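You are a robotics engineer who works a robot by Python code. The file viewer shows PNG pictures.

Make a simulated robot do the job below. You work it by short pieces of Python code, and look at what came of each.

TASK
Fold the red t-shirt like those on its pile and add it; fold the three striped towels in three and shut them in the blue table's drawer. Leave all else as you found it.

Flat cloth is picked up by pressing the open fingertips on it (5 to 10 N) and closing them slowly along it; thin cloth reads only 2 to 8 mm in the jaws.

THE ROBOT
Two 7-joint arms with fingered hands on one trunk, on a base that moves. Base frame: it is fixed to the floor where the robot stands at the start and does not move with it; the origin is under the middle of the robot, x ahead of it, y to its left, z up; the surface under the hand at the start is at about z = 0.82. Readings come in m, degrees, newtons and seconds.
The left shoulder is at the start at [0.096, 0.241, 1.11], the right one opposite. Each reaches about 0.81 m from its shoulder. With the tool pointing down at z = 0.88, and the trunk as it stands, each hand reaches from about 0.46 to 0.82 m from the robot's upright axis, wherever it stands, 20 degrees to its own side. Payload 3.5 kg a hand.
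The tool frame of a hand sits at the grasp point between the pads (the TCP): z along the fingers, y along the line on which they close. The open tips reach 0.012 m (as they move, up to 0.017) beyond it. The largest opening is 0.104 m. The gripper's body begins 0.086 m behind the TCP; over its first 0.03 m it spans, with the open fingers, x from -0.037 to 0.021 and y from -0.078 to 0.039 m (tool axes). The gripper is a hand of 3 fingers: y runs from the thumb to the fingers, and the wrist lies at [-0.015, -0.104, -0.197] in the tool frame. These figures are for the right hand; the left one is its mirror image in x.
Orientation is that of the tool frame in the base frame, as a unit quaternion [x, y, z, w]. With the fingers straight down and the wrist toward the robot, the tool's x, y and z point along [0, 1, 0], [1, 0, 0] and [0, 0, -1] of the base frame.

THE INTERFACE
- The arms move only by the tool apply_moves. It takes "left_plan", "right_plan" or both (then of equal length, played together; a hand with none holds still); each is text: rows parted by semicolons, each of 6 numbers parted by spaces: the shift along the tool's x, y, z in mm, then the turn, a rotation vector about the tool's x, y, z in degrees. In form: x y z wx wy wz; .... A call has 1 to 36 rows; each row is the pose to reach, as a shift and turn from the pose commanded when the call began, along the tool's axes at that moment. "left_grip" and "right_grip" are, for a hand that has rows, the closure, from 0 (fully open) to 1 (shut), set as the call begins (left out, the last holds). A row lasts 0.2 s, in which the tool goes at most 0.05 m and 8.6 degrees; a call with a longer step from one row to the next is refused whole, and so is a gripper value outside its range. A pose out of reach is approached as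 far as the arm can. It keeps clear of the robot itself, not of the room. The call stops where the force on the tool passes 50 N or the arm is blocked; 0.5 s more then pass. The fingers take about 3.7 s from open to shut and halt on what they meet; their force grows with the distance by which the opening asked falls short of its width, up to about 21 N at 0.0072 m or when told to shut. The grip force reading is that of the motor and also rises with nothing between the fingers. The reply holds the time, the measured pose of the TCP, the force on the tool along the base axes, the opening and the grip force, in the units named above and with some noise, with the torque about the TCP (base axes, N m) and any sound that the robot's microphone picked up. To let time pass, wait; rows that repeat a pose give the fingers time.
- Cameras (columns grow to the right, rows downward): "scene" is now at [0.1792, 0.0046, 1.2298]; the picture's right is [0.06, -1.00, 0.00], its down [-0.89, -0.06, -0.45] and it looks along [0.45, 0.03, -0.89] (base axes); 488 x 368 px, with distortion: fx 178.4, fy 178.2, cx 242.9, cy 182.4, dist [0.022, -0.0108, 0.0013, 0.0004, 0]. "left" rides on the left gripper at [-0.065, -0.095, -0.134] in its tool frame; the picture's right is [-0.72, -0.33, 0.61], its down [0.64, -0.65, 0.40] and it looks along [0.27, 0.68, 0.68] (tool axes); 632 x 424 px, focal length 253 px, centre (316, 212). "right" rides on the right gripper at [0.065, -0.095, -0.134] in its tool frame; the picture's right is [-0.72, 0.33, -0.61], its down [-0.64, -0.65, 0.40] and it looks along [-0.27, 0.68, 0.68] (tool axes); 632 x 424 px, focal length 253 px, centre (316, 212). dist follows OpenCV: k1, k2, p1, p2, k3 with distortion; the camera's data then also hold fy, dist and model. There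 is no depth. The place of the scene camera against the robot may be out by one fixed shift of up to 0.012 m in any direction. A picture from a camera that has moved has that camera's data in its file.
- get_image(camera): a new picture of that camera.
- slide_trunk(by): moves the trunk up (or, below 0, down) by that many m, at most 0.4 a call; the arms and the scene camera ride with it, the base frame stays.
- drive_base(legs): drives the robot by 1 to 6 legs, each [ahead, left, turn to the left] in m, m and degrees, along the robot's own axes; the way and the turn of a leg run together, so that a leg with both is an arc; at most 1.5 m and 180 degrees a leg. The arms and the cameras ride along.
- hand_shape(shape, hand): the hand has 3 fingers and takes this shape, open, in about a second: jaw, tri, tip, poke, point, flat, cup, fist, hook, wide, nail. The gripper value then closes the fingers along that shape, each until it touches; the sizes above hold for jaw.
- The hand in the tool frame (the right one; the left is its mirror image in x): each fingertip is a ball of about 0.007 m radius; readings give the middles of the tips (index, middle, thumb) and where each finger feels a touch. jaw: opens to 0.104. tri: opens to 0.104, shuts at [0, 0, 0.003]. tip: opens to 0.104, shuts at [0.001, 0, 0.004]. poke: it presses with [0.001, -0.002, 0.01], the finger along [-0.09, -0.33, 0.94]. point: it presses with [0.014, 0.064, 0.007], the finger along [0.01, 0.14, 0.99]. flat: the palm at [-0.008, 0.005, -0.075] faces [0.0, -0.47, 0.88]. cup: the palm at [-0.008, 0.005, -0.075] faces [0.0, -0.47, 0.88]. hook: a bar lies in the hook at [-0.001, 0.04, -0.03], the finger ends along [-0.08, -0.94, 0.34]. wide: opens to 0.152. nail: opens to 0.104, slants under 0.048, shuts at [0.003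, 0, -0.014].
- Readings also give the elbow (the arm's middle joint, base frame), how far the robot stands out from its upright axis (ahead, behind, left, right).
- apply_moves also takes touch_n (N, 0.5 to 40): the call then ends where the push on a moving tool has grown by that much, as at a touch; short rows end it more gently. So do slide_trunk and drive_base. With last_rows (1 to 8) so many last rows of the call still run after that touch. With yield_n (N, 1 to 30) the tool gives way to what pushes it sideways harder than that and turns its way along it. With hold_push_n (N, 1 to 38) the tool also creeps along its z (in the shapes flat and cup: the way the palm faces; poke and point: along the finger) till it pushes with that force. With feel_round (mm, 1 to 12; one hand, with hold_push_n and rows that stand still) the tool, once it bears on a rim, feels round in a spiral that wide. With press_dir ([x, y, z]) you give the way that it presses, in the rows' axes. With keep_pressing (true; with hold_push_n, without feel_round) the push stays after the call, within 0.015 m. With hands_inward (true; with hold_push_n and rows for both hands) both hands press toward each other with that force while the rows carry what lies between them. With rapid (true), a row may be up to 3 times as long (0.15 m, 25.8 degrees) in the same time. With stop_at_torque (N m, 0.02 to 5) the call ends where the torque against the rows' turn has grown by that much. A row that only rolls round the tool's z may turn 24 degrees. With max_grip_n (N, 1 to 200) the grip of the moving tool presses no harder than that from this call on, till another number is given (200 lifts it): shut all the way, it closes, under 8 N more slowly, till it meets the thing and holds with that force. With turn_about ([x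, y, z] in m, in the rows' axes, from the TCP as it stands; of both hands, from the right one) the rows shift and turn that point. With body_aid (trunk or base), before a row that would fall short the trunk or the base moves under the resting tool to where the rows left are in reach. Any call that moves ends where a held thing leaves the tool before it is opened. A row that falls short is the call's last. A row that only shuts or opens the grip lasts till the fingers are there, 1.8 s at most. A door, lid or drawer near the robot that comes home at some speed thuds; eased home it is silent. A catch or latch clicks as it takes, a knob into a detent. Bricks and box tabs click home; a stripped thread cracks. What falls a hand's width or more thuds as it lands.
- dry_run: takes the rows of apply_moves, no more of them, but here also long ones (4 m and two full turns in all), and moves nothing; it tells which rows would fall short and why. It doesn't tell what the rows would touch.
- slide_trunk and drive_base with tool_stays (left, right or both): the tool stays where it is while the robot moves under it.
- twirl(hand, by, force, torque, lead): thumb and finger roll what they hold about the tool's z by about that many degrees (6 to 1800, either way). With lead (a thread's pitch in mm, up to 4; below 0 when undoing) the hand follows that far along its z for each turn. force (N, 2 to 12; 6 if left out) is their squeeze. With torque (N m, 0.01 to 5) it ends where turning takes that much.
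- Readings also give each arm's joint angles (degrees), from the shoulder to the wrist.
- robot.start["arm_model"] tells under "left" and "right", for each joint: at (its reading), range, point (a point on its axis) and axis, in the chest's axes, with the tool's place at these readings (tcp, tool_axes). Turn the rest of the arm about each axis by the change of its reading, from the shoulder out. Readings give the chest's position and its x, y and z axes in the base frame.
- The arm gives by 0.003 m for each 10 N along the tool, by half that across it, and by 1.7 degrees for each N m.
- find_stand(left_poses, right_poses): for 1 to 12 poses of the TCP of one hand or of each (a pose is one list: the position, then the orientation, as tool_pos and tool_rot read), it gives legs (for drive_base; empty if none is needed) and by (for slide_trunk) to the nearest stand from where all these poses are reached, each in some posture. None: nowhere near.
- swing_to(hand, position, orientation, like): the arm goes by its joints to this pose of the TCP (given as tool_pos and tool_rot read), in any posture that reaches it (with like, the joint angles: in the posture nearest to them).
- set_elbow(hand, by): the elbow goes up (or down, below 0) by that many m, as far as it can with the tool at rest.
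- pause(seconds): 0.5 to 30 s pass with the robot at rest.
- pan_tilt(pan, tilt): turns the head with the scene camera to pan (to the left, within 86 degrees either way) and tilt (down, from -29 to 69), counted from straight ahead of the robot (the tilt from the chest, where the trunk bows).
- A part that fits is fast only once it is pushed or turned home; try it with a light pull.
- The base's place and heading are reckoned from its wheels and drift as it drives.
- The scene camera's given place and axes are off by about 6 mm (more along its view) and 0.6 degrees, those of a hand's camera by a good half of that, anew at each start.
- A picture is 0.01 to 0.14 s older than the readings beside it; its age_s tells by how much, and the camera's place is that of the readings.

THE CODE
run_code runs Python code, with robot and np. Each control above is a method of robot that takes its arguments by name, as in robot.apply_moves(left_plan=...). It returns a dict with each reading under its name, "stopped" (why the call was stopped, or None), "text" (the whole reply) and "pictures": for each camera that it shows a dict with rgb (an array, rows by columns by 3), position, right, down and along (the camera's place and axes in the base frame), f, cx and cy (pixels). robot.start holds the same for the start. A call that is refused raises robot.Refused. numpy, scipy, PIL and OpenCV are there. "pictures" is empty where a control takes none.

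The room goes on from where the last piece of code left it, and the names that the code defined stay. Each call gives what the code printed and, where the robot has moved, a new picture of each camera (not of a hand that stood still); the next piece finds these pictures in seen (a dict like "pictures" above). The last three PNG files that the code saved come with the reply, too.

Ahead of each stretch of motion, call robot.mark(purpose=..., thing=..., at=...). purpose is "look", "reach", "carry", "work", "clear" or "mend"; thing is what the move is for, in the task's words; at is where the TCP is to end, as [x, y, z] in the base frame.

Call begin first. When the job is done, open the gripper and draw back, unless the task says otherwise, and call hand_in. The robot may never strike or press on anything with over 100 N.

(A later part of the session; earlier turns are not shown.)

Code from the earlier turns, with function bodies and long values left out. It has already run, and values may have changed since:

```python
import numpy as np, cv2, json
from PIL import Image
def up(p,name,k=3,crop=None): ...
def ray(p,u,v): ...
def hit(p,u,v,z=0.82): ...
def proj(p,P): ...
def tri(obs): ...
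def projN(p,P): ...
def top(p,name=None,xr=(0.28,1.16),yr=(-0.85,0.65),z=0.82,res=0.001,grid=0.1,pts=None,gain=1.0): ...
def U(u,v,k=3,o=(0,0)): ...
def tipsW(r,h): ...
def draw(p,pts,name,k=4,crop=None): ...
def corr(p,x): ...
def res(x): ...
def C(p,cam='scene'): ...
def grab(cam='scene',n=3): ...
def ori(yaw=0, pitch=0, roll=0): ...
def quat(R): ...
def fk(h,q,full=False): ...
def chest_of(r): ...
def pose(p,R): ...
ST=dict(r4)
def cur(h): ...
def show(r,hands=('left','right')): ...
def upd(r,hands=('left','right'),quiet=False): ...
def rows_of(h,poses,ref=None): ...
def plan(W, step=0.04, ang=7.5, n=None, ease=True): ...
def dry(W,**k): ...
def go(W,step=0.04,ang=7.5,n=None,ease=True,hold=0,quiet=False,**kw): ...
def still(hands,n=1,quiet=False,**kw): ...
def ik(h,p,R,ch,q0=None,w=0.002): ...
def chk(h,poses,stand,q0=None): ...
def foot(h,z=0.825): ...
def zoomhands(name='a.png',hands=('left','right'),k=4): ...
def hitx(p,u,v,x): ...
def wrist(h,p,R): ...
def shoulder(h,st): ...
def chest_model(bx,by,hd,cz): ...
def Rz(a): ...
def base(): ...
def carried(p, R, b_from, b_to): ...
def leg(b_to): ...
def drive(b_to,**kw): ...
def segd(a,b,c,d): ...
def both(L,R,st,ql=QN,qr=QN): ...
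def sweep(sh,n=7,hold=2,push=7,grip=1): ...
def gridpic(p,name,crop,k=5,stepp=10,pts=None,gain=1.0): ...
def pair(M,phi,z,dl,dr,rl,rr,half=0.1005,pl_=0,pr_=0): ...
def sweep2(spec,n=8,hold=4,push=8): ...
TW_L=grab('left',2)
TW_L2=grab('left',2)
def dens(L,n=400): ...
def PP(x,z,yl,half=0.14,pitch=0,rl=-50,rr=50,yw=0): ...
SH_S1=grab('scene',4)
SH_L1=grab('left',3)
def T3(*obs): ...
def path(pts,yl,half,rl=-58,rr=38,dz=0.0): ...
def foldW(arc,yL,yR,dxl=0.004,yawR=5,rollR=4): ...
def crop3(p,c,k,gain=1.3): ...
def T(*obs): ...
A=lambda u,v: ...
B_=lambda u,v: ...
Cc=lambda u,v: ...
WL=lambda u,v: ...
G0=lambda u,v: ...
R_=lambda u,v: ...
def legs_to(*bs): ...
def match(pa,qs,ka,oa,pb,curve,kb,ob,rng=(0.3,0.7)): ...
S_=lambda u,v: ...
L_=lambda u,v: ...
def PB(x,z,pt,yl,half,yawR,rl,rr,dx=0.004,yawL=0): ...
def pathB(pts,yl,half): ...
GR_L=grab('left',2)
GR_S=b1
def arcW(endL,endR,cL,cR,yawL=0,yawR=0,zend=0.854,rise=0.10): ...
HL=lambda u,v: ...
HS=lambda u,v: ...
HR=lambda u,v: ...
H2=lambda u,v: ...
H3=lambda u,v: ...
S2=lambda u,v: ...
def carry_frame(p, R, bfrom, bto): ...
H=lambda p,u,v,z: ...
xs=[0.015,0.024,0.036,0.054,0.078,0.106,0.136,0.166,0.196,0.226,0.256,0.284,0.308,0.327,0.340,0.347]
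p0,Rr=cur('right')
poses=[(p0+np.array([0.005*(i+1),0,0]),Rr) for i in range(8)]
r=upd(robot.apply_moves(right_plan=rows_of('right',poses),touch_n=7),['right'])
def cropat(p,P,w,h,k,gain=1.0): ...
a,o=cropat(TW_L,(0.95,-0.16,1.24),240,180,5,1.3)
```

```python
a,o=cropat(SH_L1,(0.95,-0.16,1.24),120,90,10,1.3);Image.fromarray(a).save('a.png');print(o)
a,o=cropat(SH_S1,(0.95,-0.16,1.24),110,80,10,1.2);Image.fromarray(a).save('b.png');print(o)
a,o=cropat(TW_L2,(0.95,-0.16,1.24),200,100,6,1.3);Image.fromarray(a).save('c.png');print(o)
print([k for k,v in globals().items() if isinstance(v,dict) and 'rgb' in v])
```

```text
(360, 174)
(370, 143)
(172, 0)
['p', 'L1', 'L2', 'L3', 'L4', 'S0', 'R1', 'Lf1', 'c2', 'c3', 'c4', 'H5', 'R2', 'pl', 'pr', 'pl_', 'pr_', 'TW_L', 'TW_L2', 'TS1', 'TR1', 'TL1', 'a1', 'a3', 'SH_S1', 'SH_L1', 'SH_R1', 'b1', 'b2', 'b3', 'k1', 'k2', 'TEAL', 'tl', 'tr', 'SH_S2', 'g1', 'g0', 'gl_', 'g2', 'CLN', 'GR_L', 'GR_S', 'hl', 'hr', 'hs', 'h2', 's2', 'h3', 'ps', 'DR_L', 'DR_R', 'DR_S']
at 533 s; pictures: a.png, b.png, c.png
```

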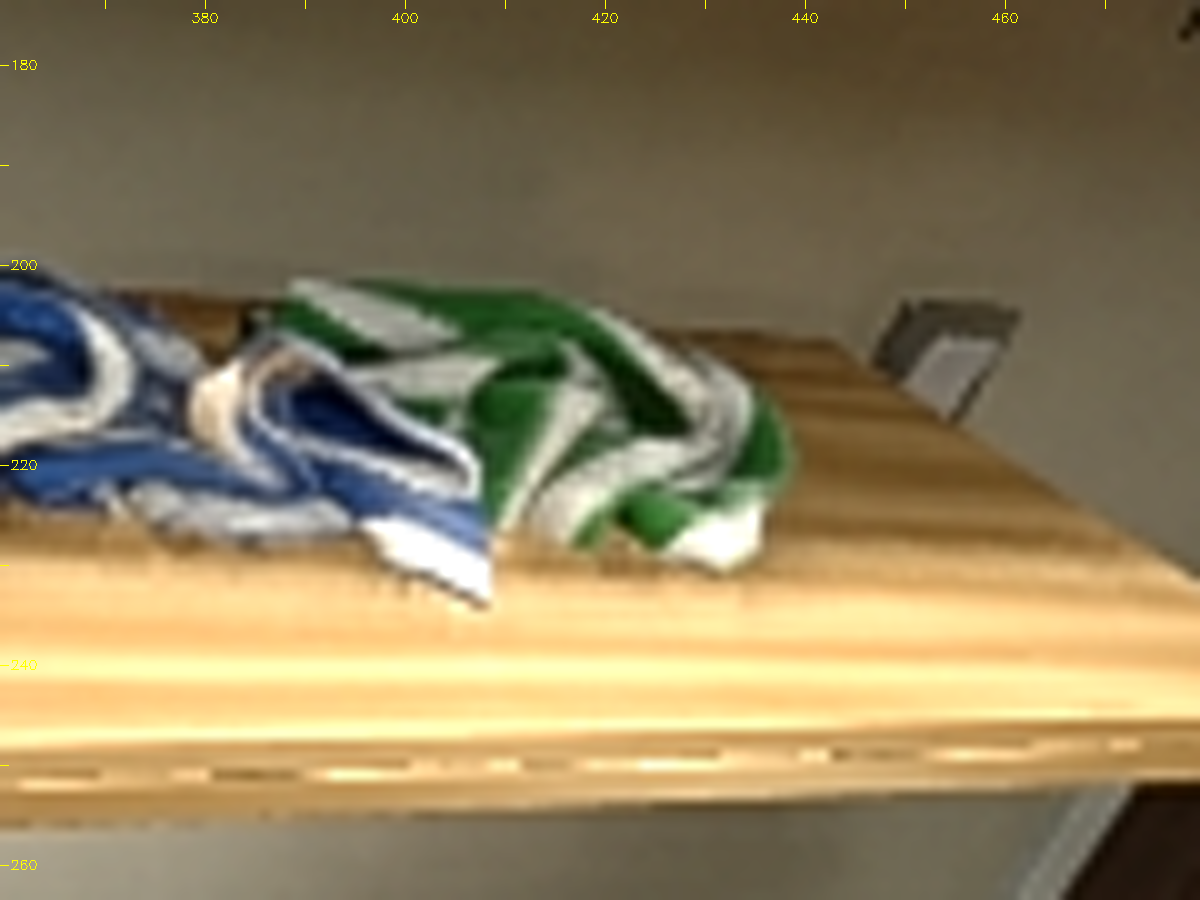

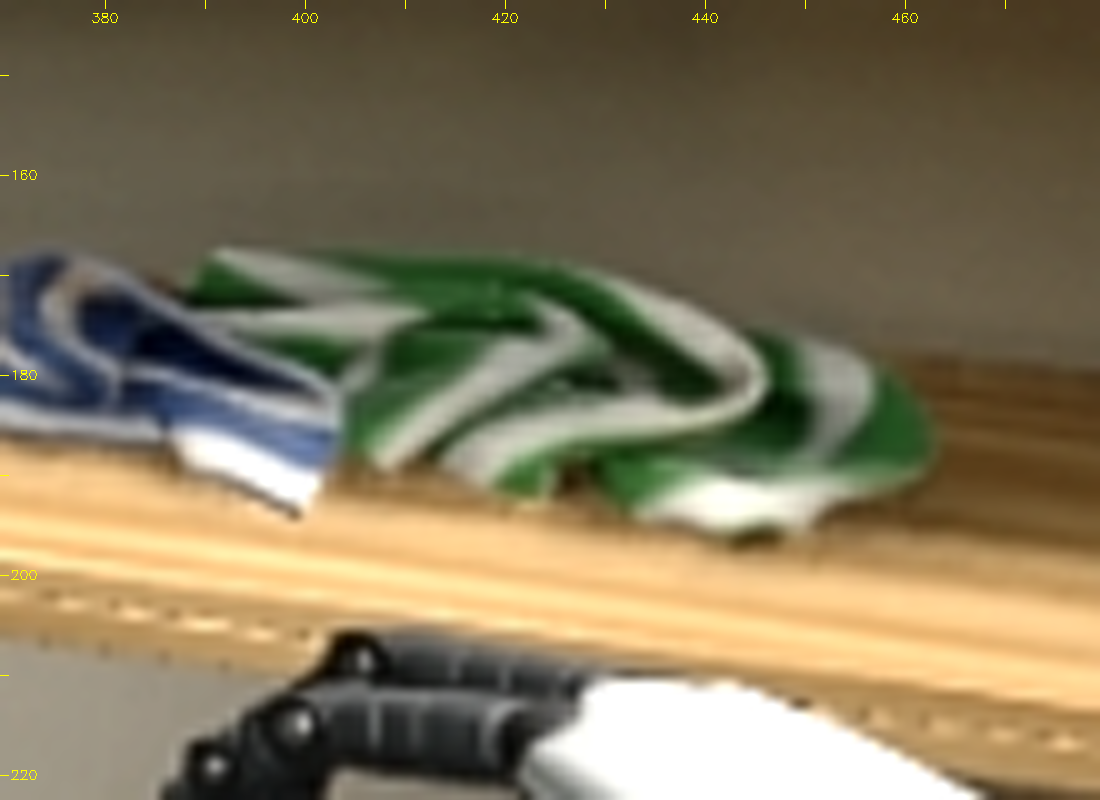

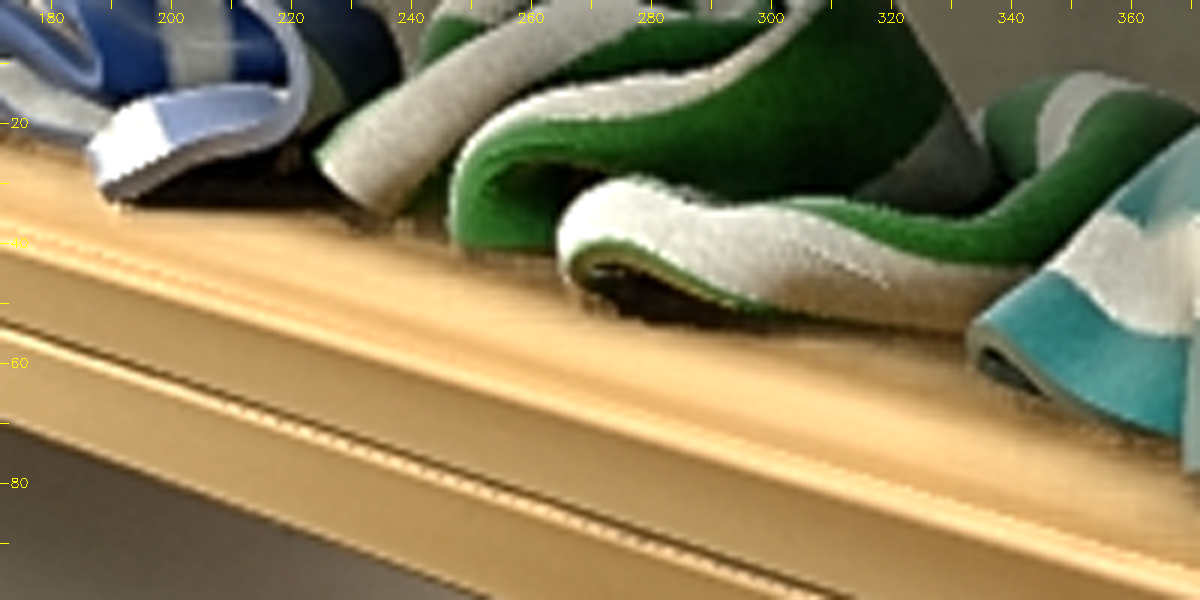

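```python
B3=(0.20,-0.15,0);B1=tuple(ST['robot x, y, heading'])
robot.mark(purpose='clear',thing="blue table's drawer",at=[0.30,-0.11,0.80])
pL,RL=carry_frame((0.745,-0.025,1.26),ori(-8,25,0),B1,B3);pR,RR=carry_frame((0.745,-0.275,1.26),ori(8,25,0),B1,B3)
print(pL,pR)
W={'right':[((0.325,-0.112,0.775),ori(0,54,0)),((0.29,-0.07,0.93),ori(4,42,0)),(pR,RR)],'left':[((0.255,0.282,0.99),None),((0.27,0.29,1.07),None),(pL,RL)]}
d=dry(W)
if 'every row is in reach' in d['text']:
    r=go(W,step=0.045,left_grip=0.58,right_grip=0.58)
    robot.mark(purpose='reach',thing='green striped towel',at=[0.92,-0.15,1.23])
    r=upd(robot.slide_trunk(by=0.07),quiet=True)
    r=upd(robot.pan_tilt(pan=0,tilt=30),quiet=True)
    r=drive(list(B3))
    G_S=grab('scene');G_L=grab('left');G_R=grab('right')
    a,o=cropat(G_L,(0.96,-0.15,1.24),260,190,5,1.3);Image.fromarray(a).save('a.png');print(o)
    a,o=cropat(G_R,(0.96,-0.15,1.24),260,190,5,1.3);Image.fromarray(a).save('b.png');print(o)
    a,o=cropat(G_S,(0.96,-0.15,1.24),130,80,9,1.2);Image.fromarray(a).save('c.png');print(o)
```

```text
[0.2891 0.3063 1.26  ] [0.3105 0.0572 1.26  ]
16 rows; every row is in reach
left fingertips at the last pose, as now bent (base frame): [[0.309, 0.299, 1.265], [0.31, 0.316, 1.265], [0.272, 0.307, 1.249]]
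right fingertips at the last pose, as now bent (base frame): [[0.325, 0.065, 1.261], [0.329, 0.049, 1.261], [0.309, 0.055, 1.254]]
t=536.7 stopped: None base [-0.2433, 0.1352, 4.9] chest [-0.1931, 0.1371, 1.1996]
  right [0.316, 0.0575, 1.2611] z [ 0.4   0.1  -0.91] y [0.89 0.2  0.41] F [-0.6, 1.1, 0.5] w 0.041 gf 0.0 q [98.4, 30.5, -48.9, 111.1, 47.7, -99.0, 51.7] elb [0.127, -0.213, 1.219]
  left [0.2885, 0.3062, 1.2605] z [ 0.42 -0.02 -0.91] y [ 0.91 -0.05  0.42] F [-0.1, -1.0, 0.8] w 0.0421 gf 0.0 q [84.9, 17.1, -28.8, 113.6, 31.0, -113.0, 36.4] elb [0.091, 0.478, 1.157]
   ["left joints allow a turn about the tool's z of: [150.0, -150.0]", "right joints allow a turn about the tool's z of: [150.0, -140.0]", 'stops so far: 1']
t=542.4 stopped: None base [0.1904, -0.1527, 0.1] chest [0.2185, -0.1503, 1.2689]
  left [0.7304, -0.0204, 1.3302] z [ 0.42 -0.06 -0.91] y [ 0.9  -0.12  0.42] F [0.2, -0.6, 0.9] w 0.0421 gf 0.1 q [80.0, 12.9, -25.2, 109.8, 25.5, -111.9, 30.2] elb [0.532, 0.146, 1.217]
  right [0.738, -0.2709, 1.3313] z [ 0.41  0.06 -0.91] y [0.9  0.13 0.42] F [-0.4, 1.6, 1.5] w 0.041 gf 0.0 q [86.8, 21.8, -37.0, 107.4, 36.9, -104.0, 40.7] elb [0.527, -0.487, 1.251]
   ['stops so far: 1']
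(269, 70)
(106, 74)
(180, 104)
at 542 s; pictures: scene, right, left, a.png, b.png, c.png
```

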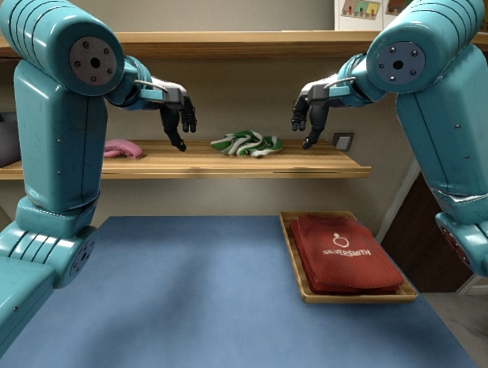

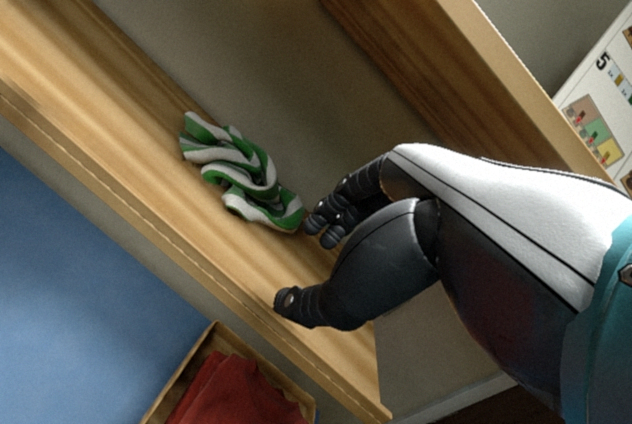

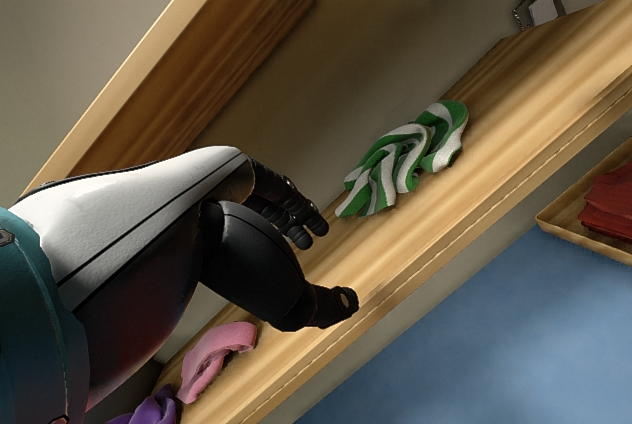

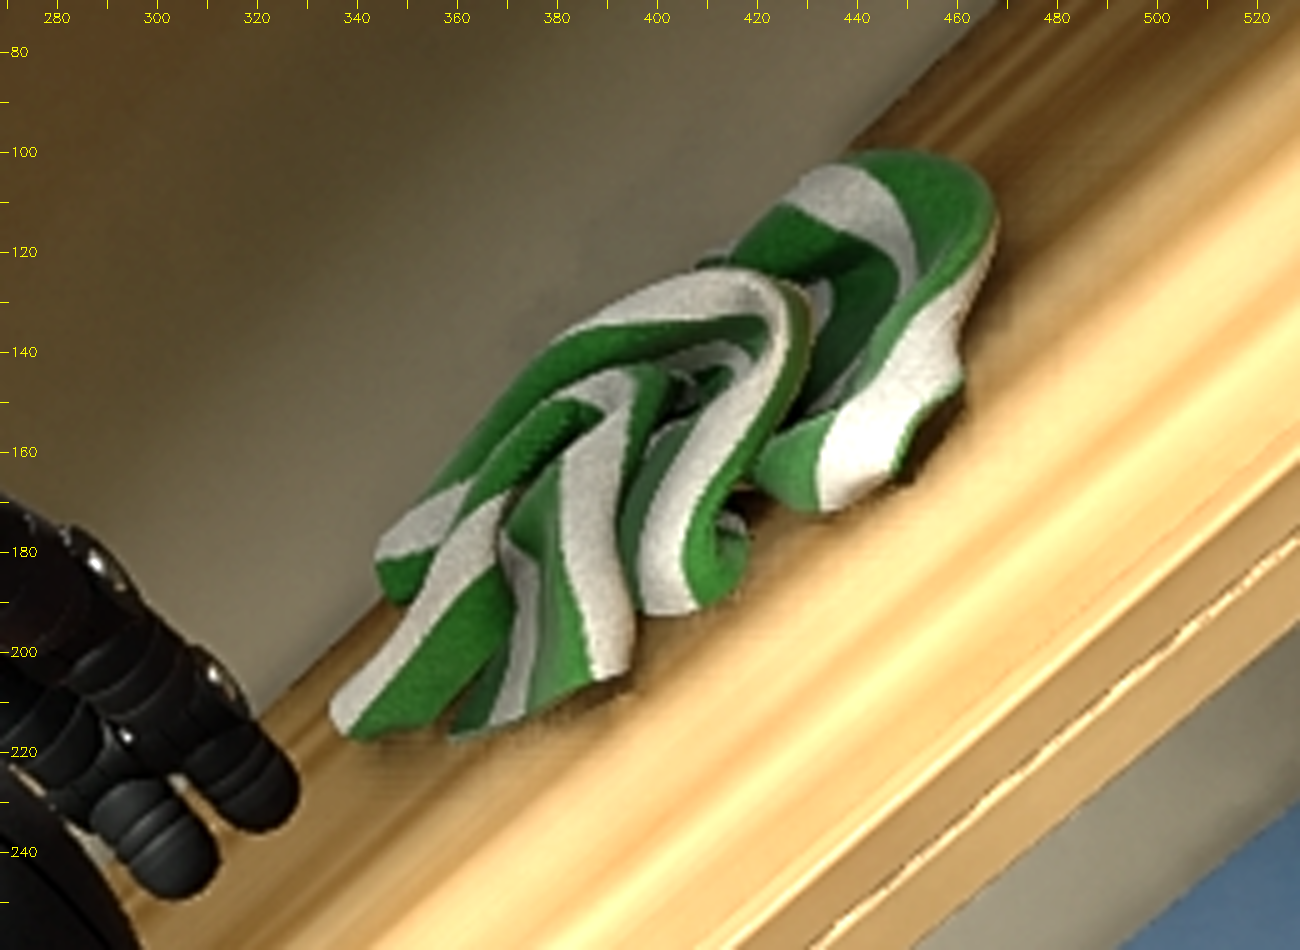

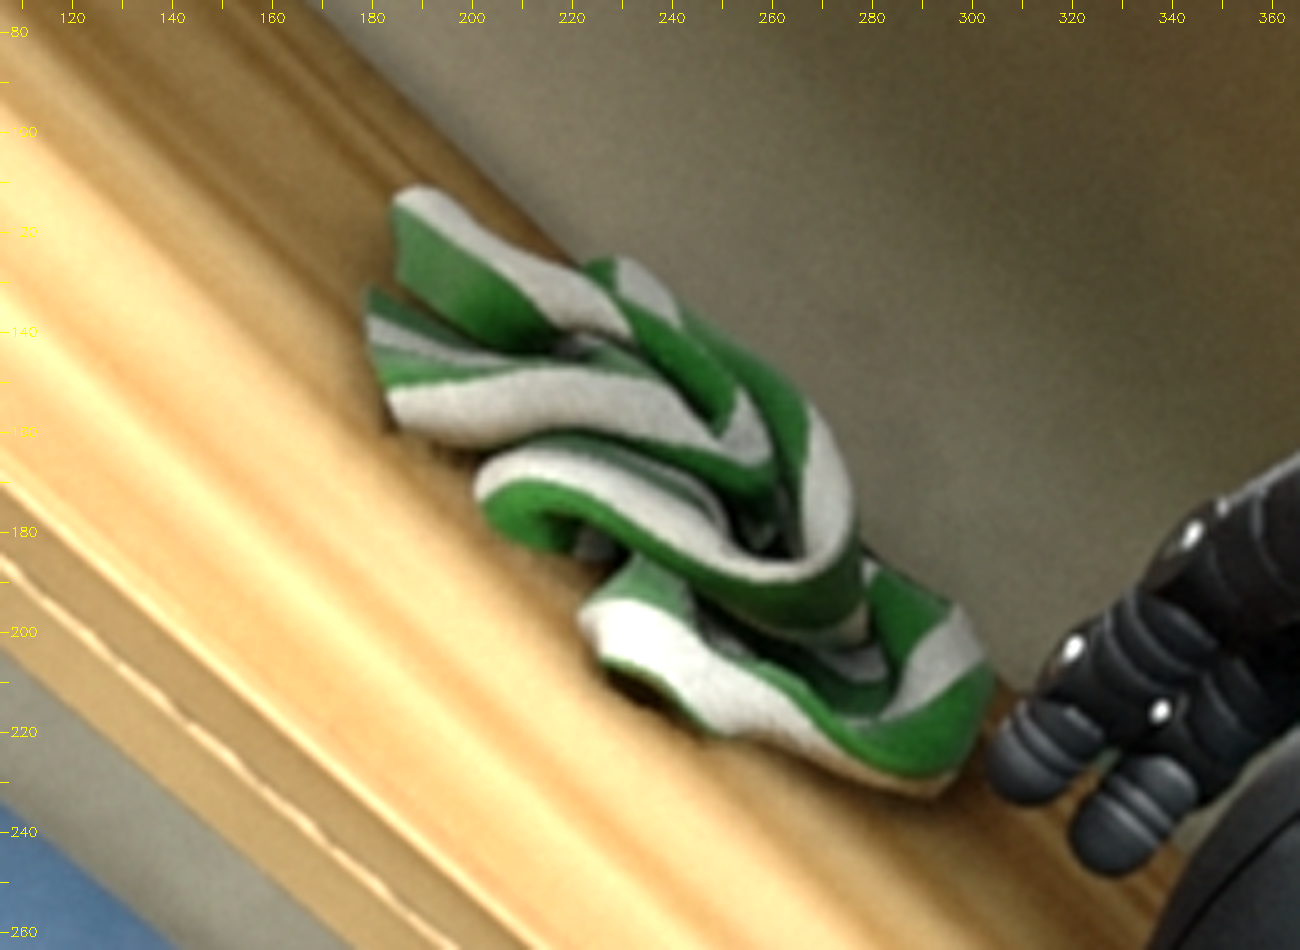

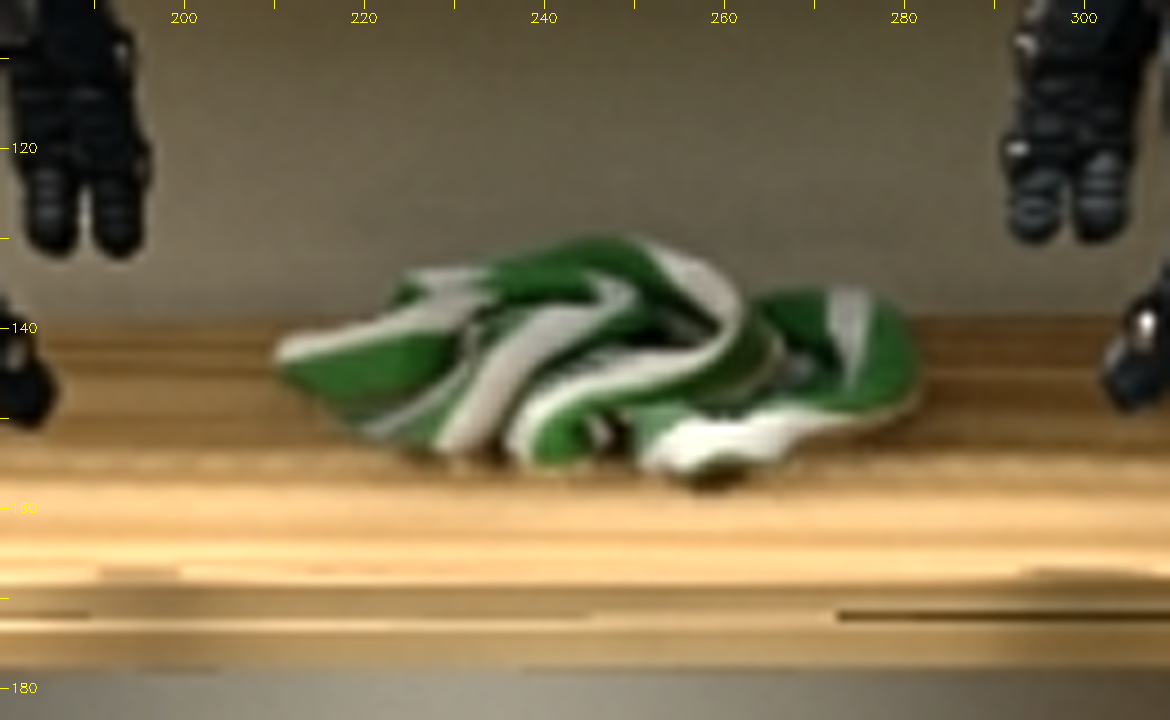

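```python
G_L=grab('left',8);G_R=grab('right',8)
def T1(a,b,pa=None,pb=None): return T((pa or G_L,a[0],a[1],1,(0,0)),(pb or G_R,b[0],b[1],1,(0,0)))
for n_,a,b in [('E hem start',(447.5,164.5),(226,206)),('E hem end',(461,145),(247,220)),('E green/white',(432.5,171),(223,195)),('C left',(358,217.5),(179.5,131)),('C white',(387,206),(183,151)),('B tip',(339,216.5),(184.5,114)),('D',(409,191),(202,174))]:
    print(n_,T1(a,b))
gridpic(G_L,'a.png',(385,95,480,200),k=11,gain=1.15);gridpic(G_R,'b.png',(190,160,310,240),k=10,gain=1.15);gridpic(G_L,'c.png',(325,160,425,228),k=12,gain=1.3)
```

```text
E hem start (array([ 0.895, -0.183,  1.222]), np.float64(0.4))
E hem end (array([ 0.904, -0.216,  1.223]), np.float64(1.0))
E green/white (array([ 0.91 , -0.168,  1.221]), np.float64(0.2))
C left (array([ 0.967, -0.046,  1.218]), np.float64(0.3))
C white (array([ 0.913, -0.09 ,  1.227]), np.float64(0.2))
B tip (array([ 0.999, -0.022,  1.229]), np.float64(0.1))
D (array([ 0.915, -0.127,  1.22 ]), np.float64(0.2))
at 542 s; pictures: a.png, b.png, c.png
```

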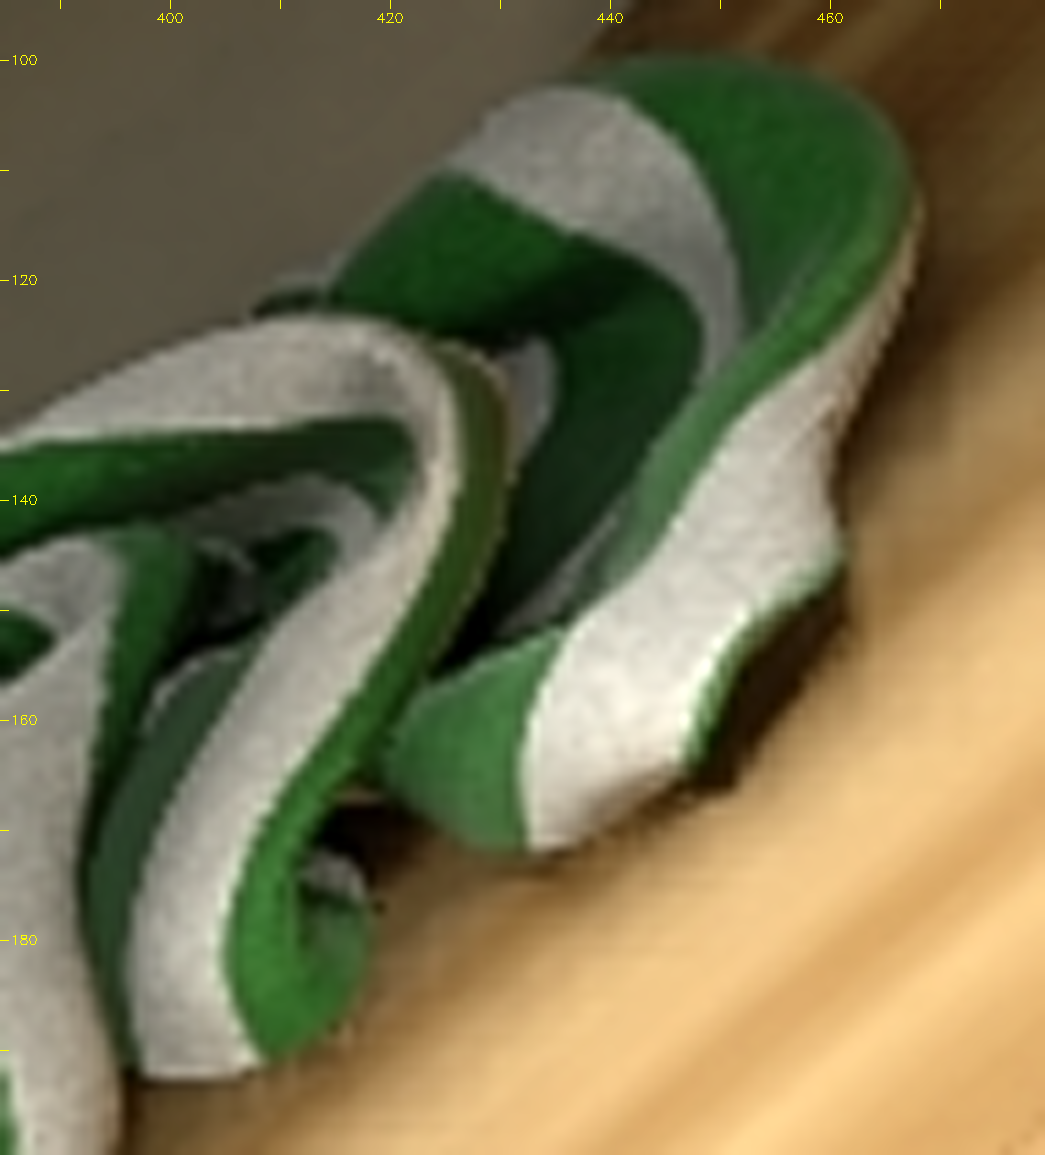

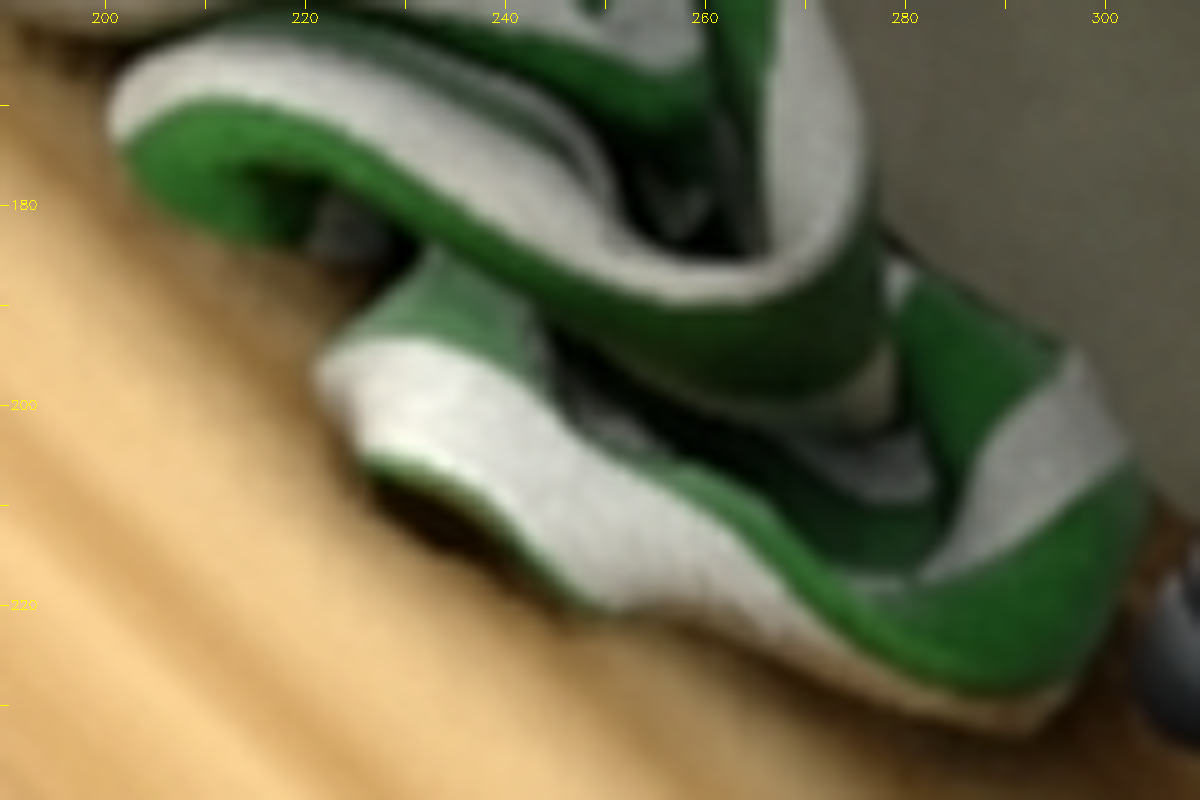

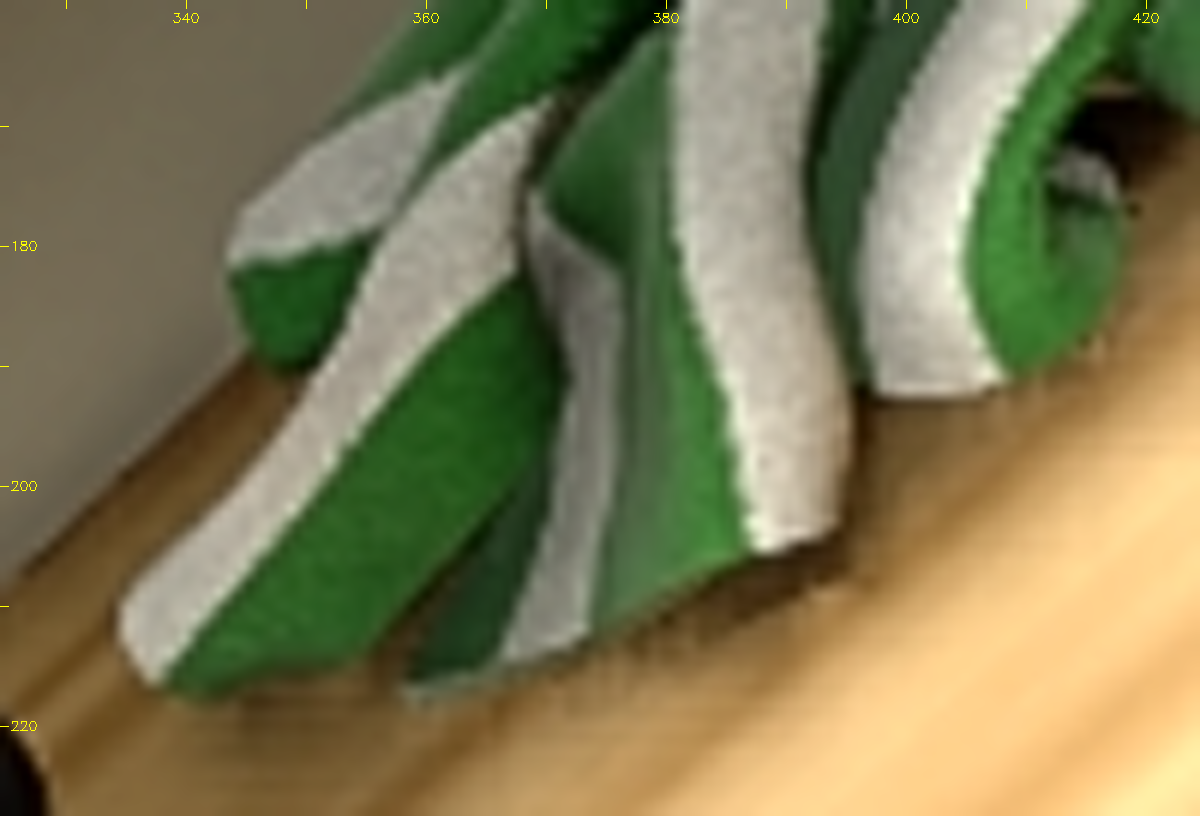

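```python
a=top(G_L,'a.png',xr=(0.86,1.06),yr=(-0.32,0.0),z=1.225,res=0.0003,grid=0.02,gain=1.2)
b=top(G_R,'b.png',xr=(0.86,1.06),yr=(-0.32,0.0),z=1.225,res=0.0003,grid=0.02,gain=1.2)
print('lip',T1((448,246),(120,190)) , np.round(hit(G_L,440,250,1.227),3))
```

```text
lip (array([ 0.817, -0.102,  1.195]), np.float64(2.0)) [ 0.783 -0.089  1.227]
at 542 s; pictures: a.png, b.png
```

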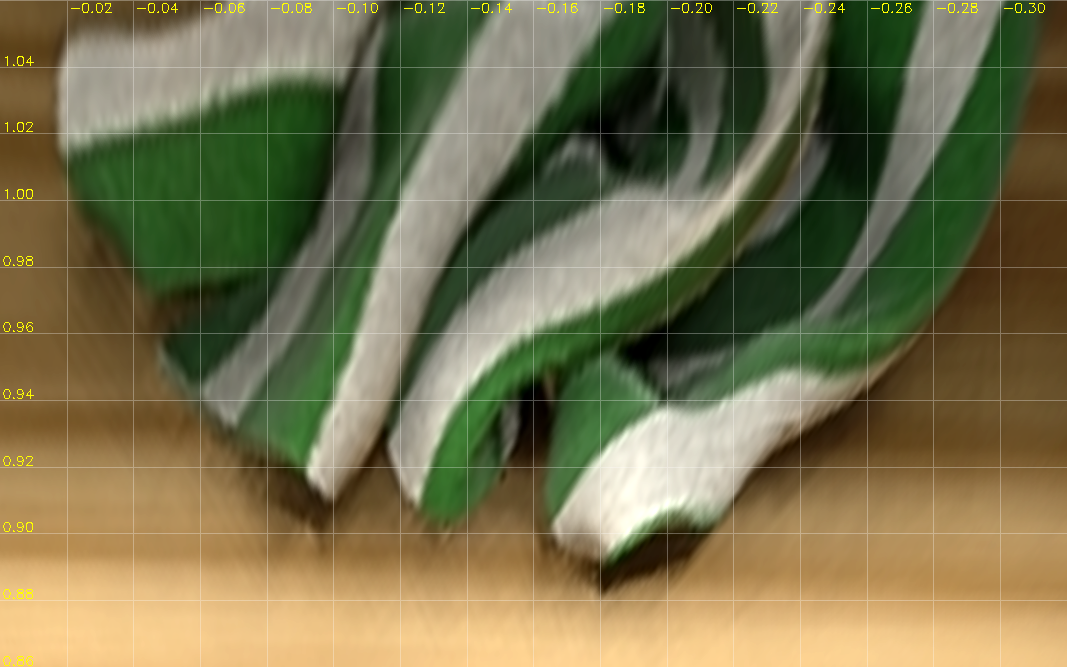

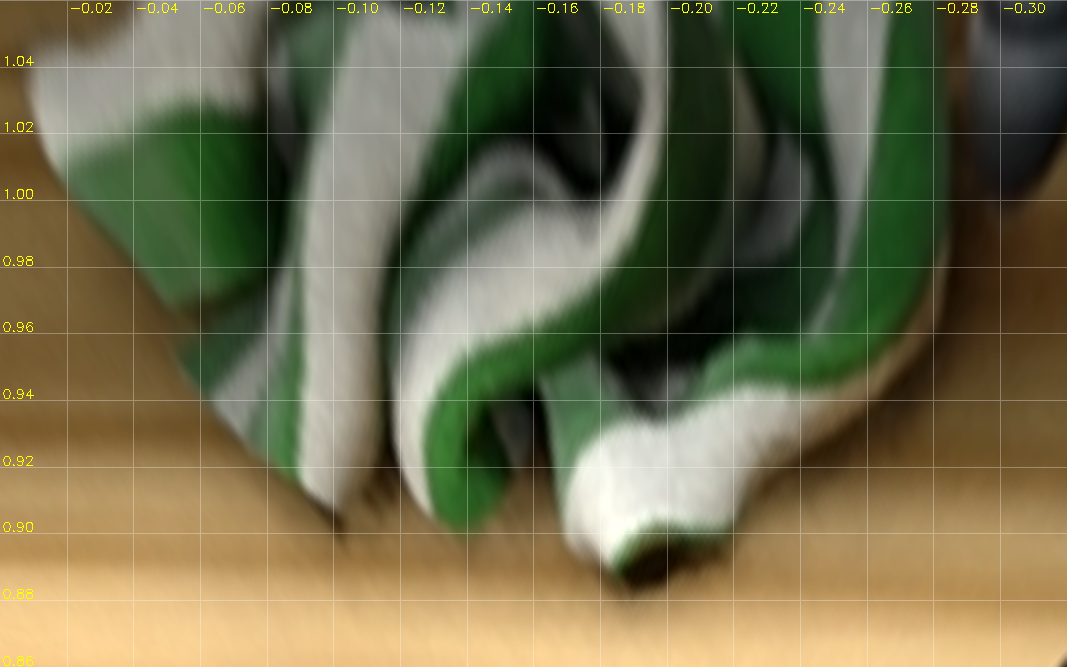

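```python
Rg=ori(-10,30,0)
W={'left':[((0.76,-0.09,1.315),ori(-10,28,0)),((0.865,-0.192,1.275),Rg)],'right':[((0.69,-0.37,1.31),ori(15,28,0)),((0.64,-0.45,1.27),ori(20,30,0))]}
d=dry({'left':W['left']+[((0.925,-0.20,1.232),ori(-10,34,0))],'right':W['right']+[W['right'][-1]]})
if 'every row is in reach' in d['text']:
    r=go(W,step=0.035,left_grip=0.6)
    G_L2=grab('left',6);G_R2=grab('right',6)
    a,o=cropat(G_L2,(0.92,-0.2,1.225),200,160,6,1.1);Image.fromarray(a).save('a.png');print(o)
    a,o=cropat(G_R2,(0.92,-0.2,1.225),160,120,7,1.2);Image.fromarray(a).save('b.png');print(o)
```

```text
10 rows; every row is in reach
left fingertips at the last pose, as now bent (base frame): [[0.951, -0.211, 1.244], [0.954, -0.194, 1.244], [0.904, -0.196, 1.213]]
right fingertips at the last pose, as now bent (base frame): [[0.664, -0.436, 1.281], [0.67, -0.452, 1.28], [0.619, -0.459, 1.252]]
t=544.7 stopped: None base [0.1908, -0.153, 0.1] chest [0.2199, -0.1511, 1.2684]
  left [0.866, -0.1927, 1.275] z [ 0.49 -0.09 -0.87] y [ 0.85 -0.15  0.5 ] F [-0.3, -0.8, 1.1] w 0.0416 gf 0.1 q [90.6, -1.9, -54.3, 66.2, 21.0, -72.6, 44.7] elb [0.541, 0.057, 1.262]
  right [0.6409, -0.4506, 1.2696] z [ 0.47  0.17 -0.87] y [0.81 0.3  0.5 ] F [-0.9, 2.3, 1.4] w 0.041 gf 0.0 q [43.5, 53.8, 9.6, 131.1, 68.4, -87.2, 19.6] elb [0.372, -0.638, 1.149]
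   ["left joints allow a turn about the tool's z of: [70.0, -50.0]", "right joints allow a turn about the tool's z of: [130.0, -200.0]", 'stops so far: 1']
(260, 186)
(156, 68)
at 545 s; pictures: scene, right, left, a.png, b.png
```

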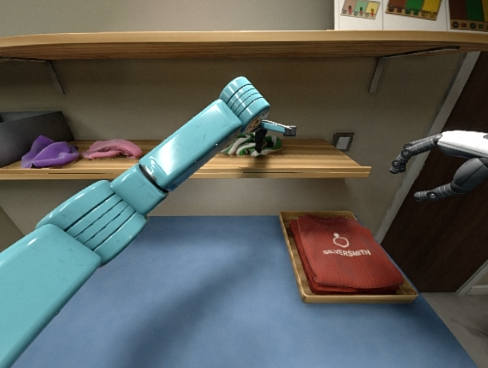

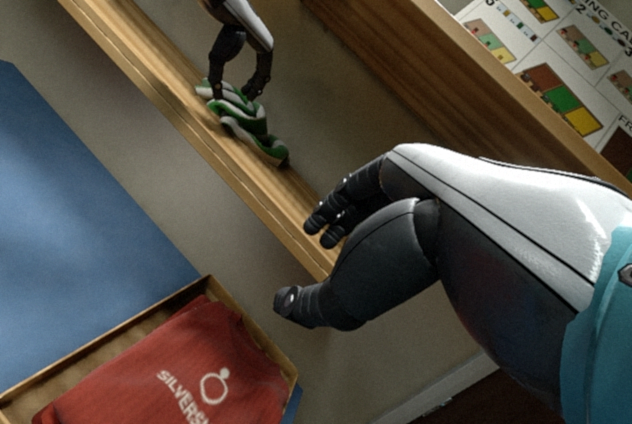

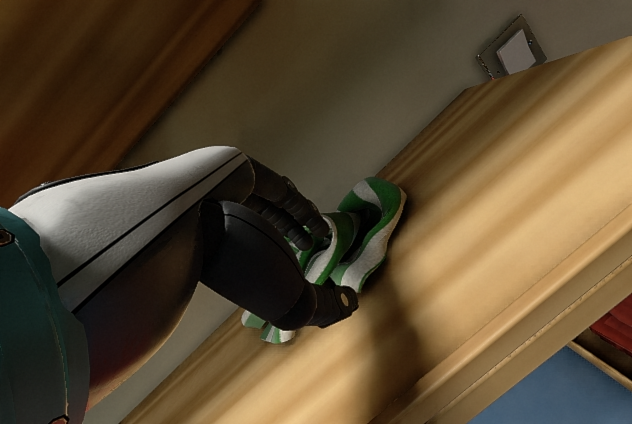

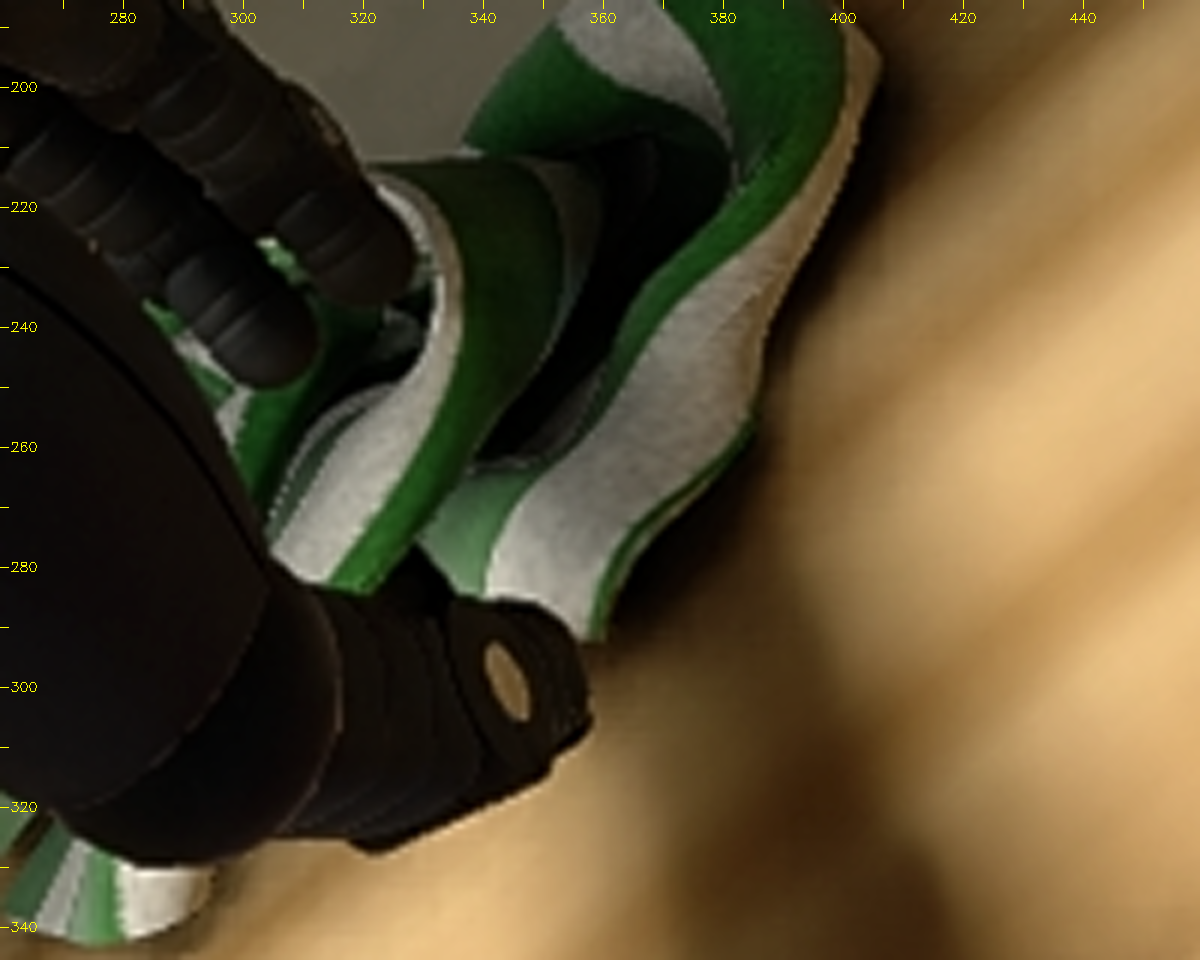

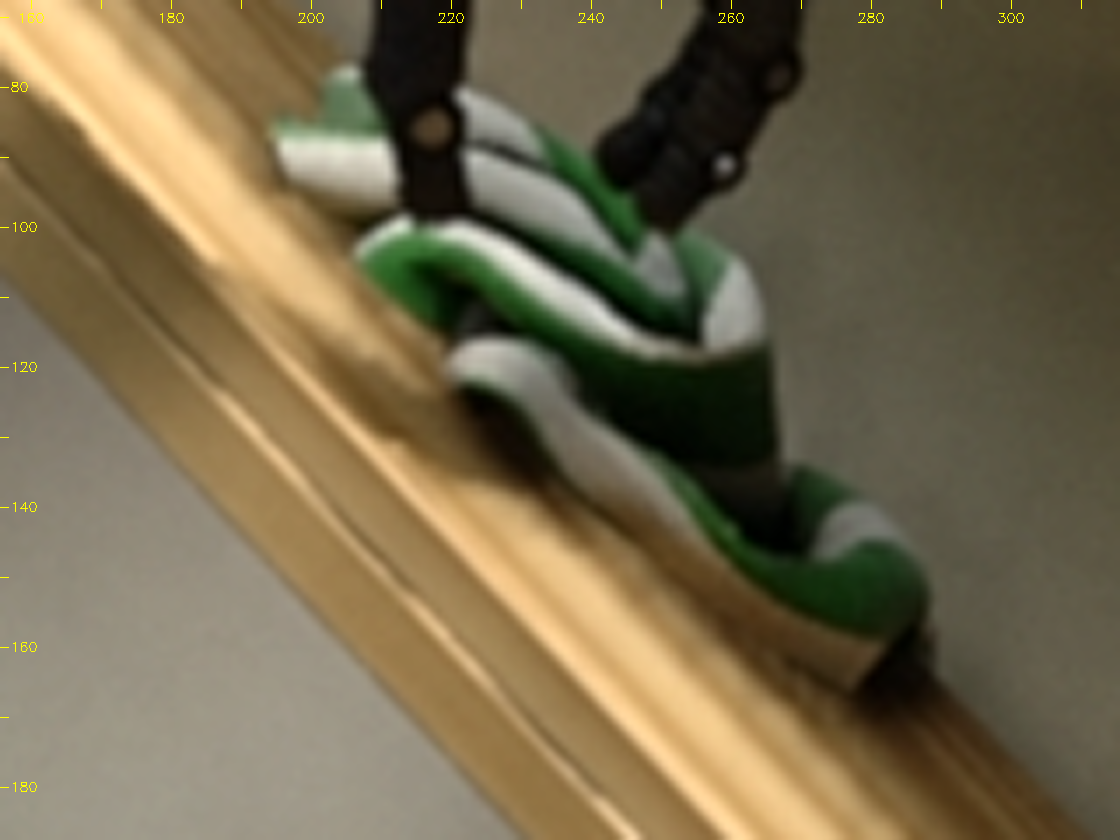

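```python
Z=(0,0)
print('corner',T((G_L2,358.5,292,1,Z),(G_L,447,164.5,1,Z),(G_R,226,206,1,Z)))
print('hem');_=match(G_L2,[(358.5,288),(360,280),(364,273),(370,267),(378,261),(384,255)],1,Z,G_L,[(446.5,165),(447.5,160),(449.5,155),(453,150),(458,147),(460.5,144.5)],1,Z,rng=(0.1,0.4))
print('white/green back');_=match(G_L2,[(340,284),(343,272),(350,264),(358,257),(366,242),(378,229)],1,Z,G_L,[(432.5,171),(432,163),(433,157),(436,151),(443,145),(448,136),(453,130),(460,125)],1,Z,rng=(0.1,0.4))
print('D side');_=match(G_L2,[(315,282),(324,270),(333,254),(336,238)],1,Z,G_L,[(408,191),(405,181),(407,170),(413,161),(420,152),(424,143),(426,133)],1,Z,rng=(0.1,0.4))
print('thumb tip now',tipsW(ST,'left'))
```

```text
corner (array([ 0.899, -0.184,  1.22 ]), np.float64(1.5))
hem
   (358.5, 288) [ 0.904 -0.187  1.22 ] 0.1
   (360, 280) [ 0.902 -0.194  1.226] 0.1
   (364, 273) [ 0.896 -0.202  1.232] 0.0
   (370, 267) [ 0.919 -0.206  1.218] 0.0
   (378, 261) [ 0.949 -0.213  1.198] 0.0
   (384, 255) [ 0.921 -0.223  1.216] 0.0
white/green back
   (340, 284) [ 0.916 -0.176  1.228] 0.1
   (343, 272) [ 0.92  -0.185  1.233] 0.1
   (350, 264) [ 0.935 -0.192  1.226] 0.0
   (358, 257) [ 0.959 -0.2    1.212] 0.0
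   (366, 242) [ 0.933 -0.219  1.232] 0.1
   (378, 229) [ 0.957 -0.237  1.221] 0.0
D side
   (315, 282) [ 0.946 -0.151  1.232] 0.1
   (324, 270) [ 0.955 -0.165  1.23 ] 0.0
   (333, 254) [ 0.946 -0.186  1.241] 0.1
   (336, 238) [ 0.944 -0.2    1.252] 0.0
thumb tip now [[ 0.8913 -0.2038  1.2854]
 [ 0.8939 -0.1865  1.2858]
 [ 0.8439 -0.1885  1.258 ]]
at 545 s; pictures: none, as the robot has not moved
```

```python
robot.mark(purpose='reach',thing='green striped towel',at=[0.91,-0.2,1.235])
r=go({'left':[((0.892,-0.198,1.248),Rg),((0.906,-0.2005,1.238),Rg)]},step=0.015,left_grip=0.68)
r=still(['left'],n=5,hold_push_n=4)
print(tipsW(ST,'left'))
pl=grab('left');pr=grab('right')
a,o=cropat(pl,(0.91,-0.2,1.225),200,160,5,1.5);b,o=cropat(pr,(0.92,-0.2,1.225),100,80,10,1.4);Image.fromarray(np.hstack([a,b])).save('a.png')
```

```text
t=546.1 stopped: None base [0.1908, -0.153, 0.1] chest [0.2197, -0.1511, 1.2687]
  left [0.9067, -0.2001, 1.2373] z [ 0.49 -0.09 -0.87] y [ 0.85 -0.15  0.5 ] F [-0.2, -0.8, 1.6] w 0.0327 gf 0.1 q [96.6, -3.2, -71.3, 51.0, 31.2, -57.2, 51.5] elb [0.539, 0.046, 1.286]
   ["left joints allow a turn about the tool's z of: [40.0, -30.0]", 'stops so far: 1']
t=547.3 stopped: None base [0.1908, -0.153, 0.1] chest [0.2198, -0.1513, 1.2687]
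  left [0.9079, -0.2007, 1.2345] z [ 0.49 -0.09 -0.87] y [ 0.85 -0.15  0.5 ] F [-0.1, -0.6, 1.3] w 0.0316 gf 0.1 q [96.3, -3.4, -71.2, 50.7, 30.9, -56.8, 51.5] elb [0.539, 0.045, 1.285]
   ['left_mean force: [0.0, -0.75, 1.5]', 'right_mean force: [-0.83, 1.97, 1.31]', "left joints allow a turn about the tool's z of: [40.0, -30.0]", 'stops so far: 1']
[[ 0.9294 -0.211   1.2426]
 [ 0.9316 -0.1938  1.2426]
 [ 0.8885 -0.1975  1.2203]]
at 547 s; pictures: scene, left, a.png
```

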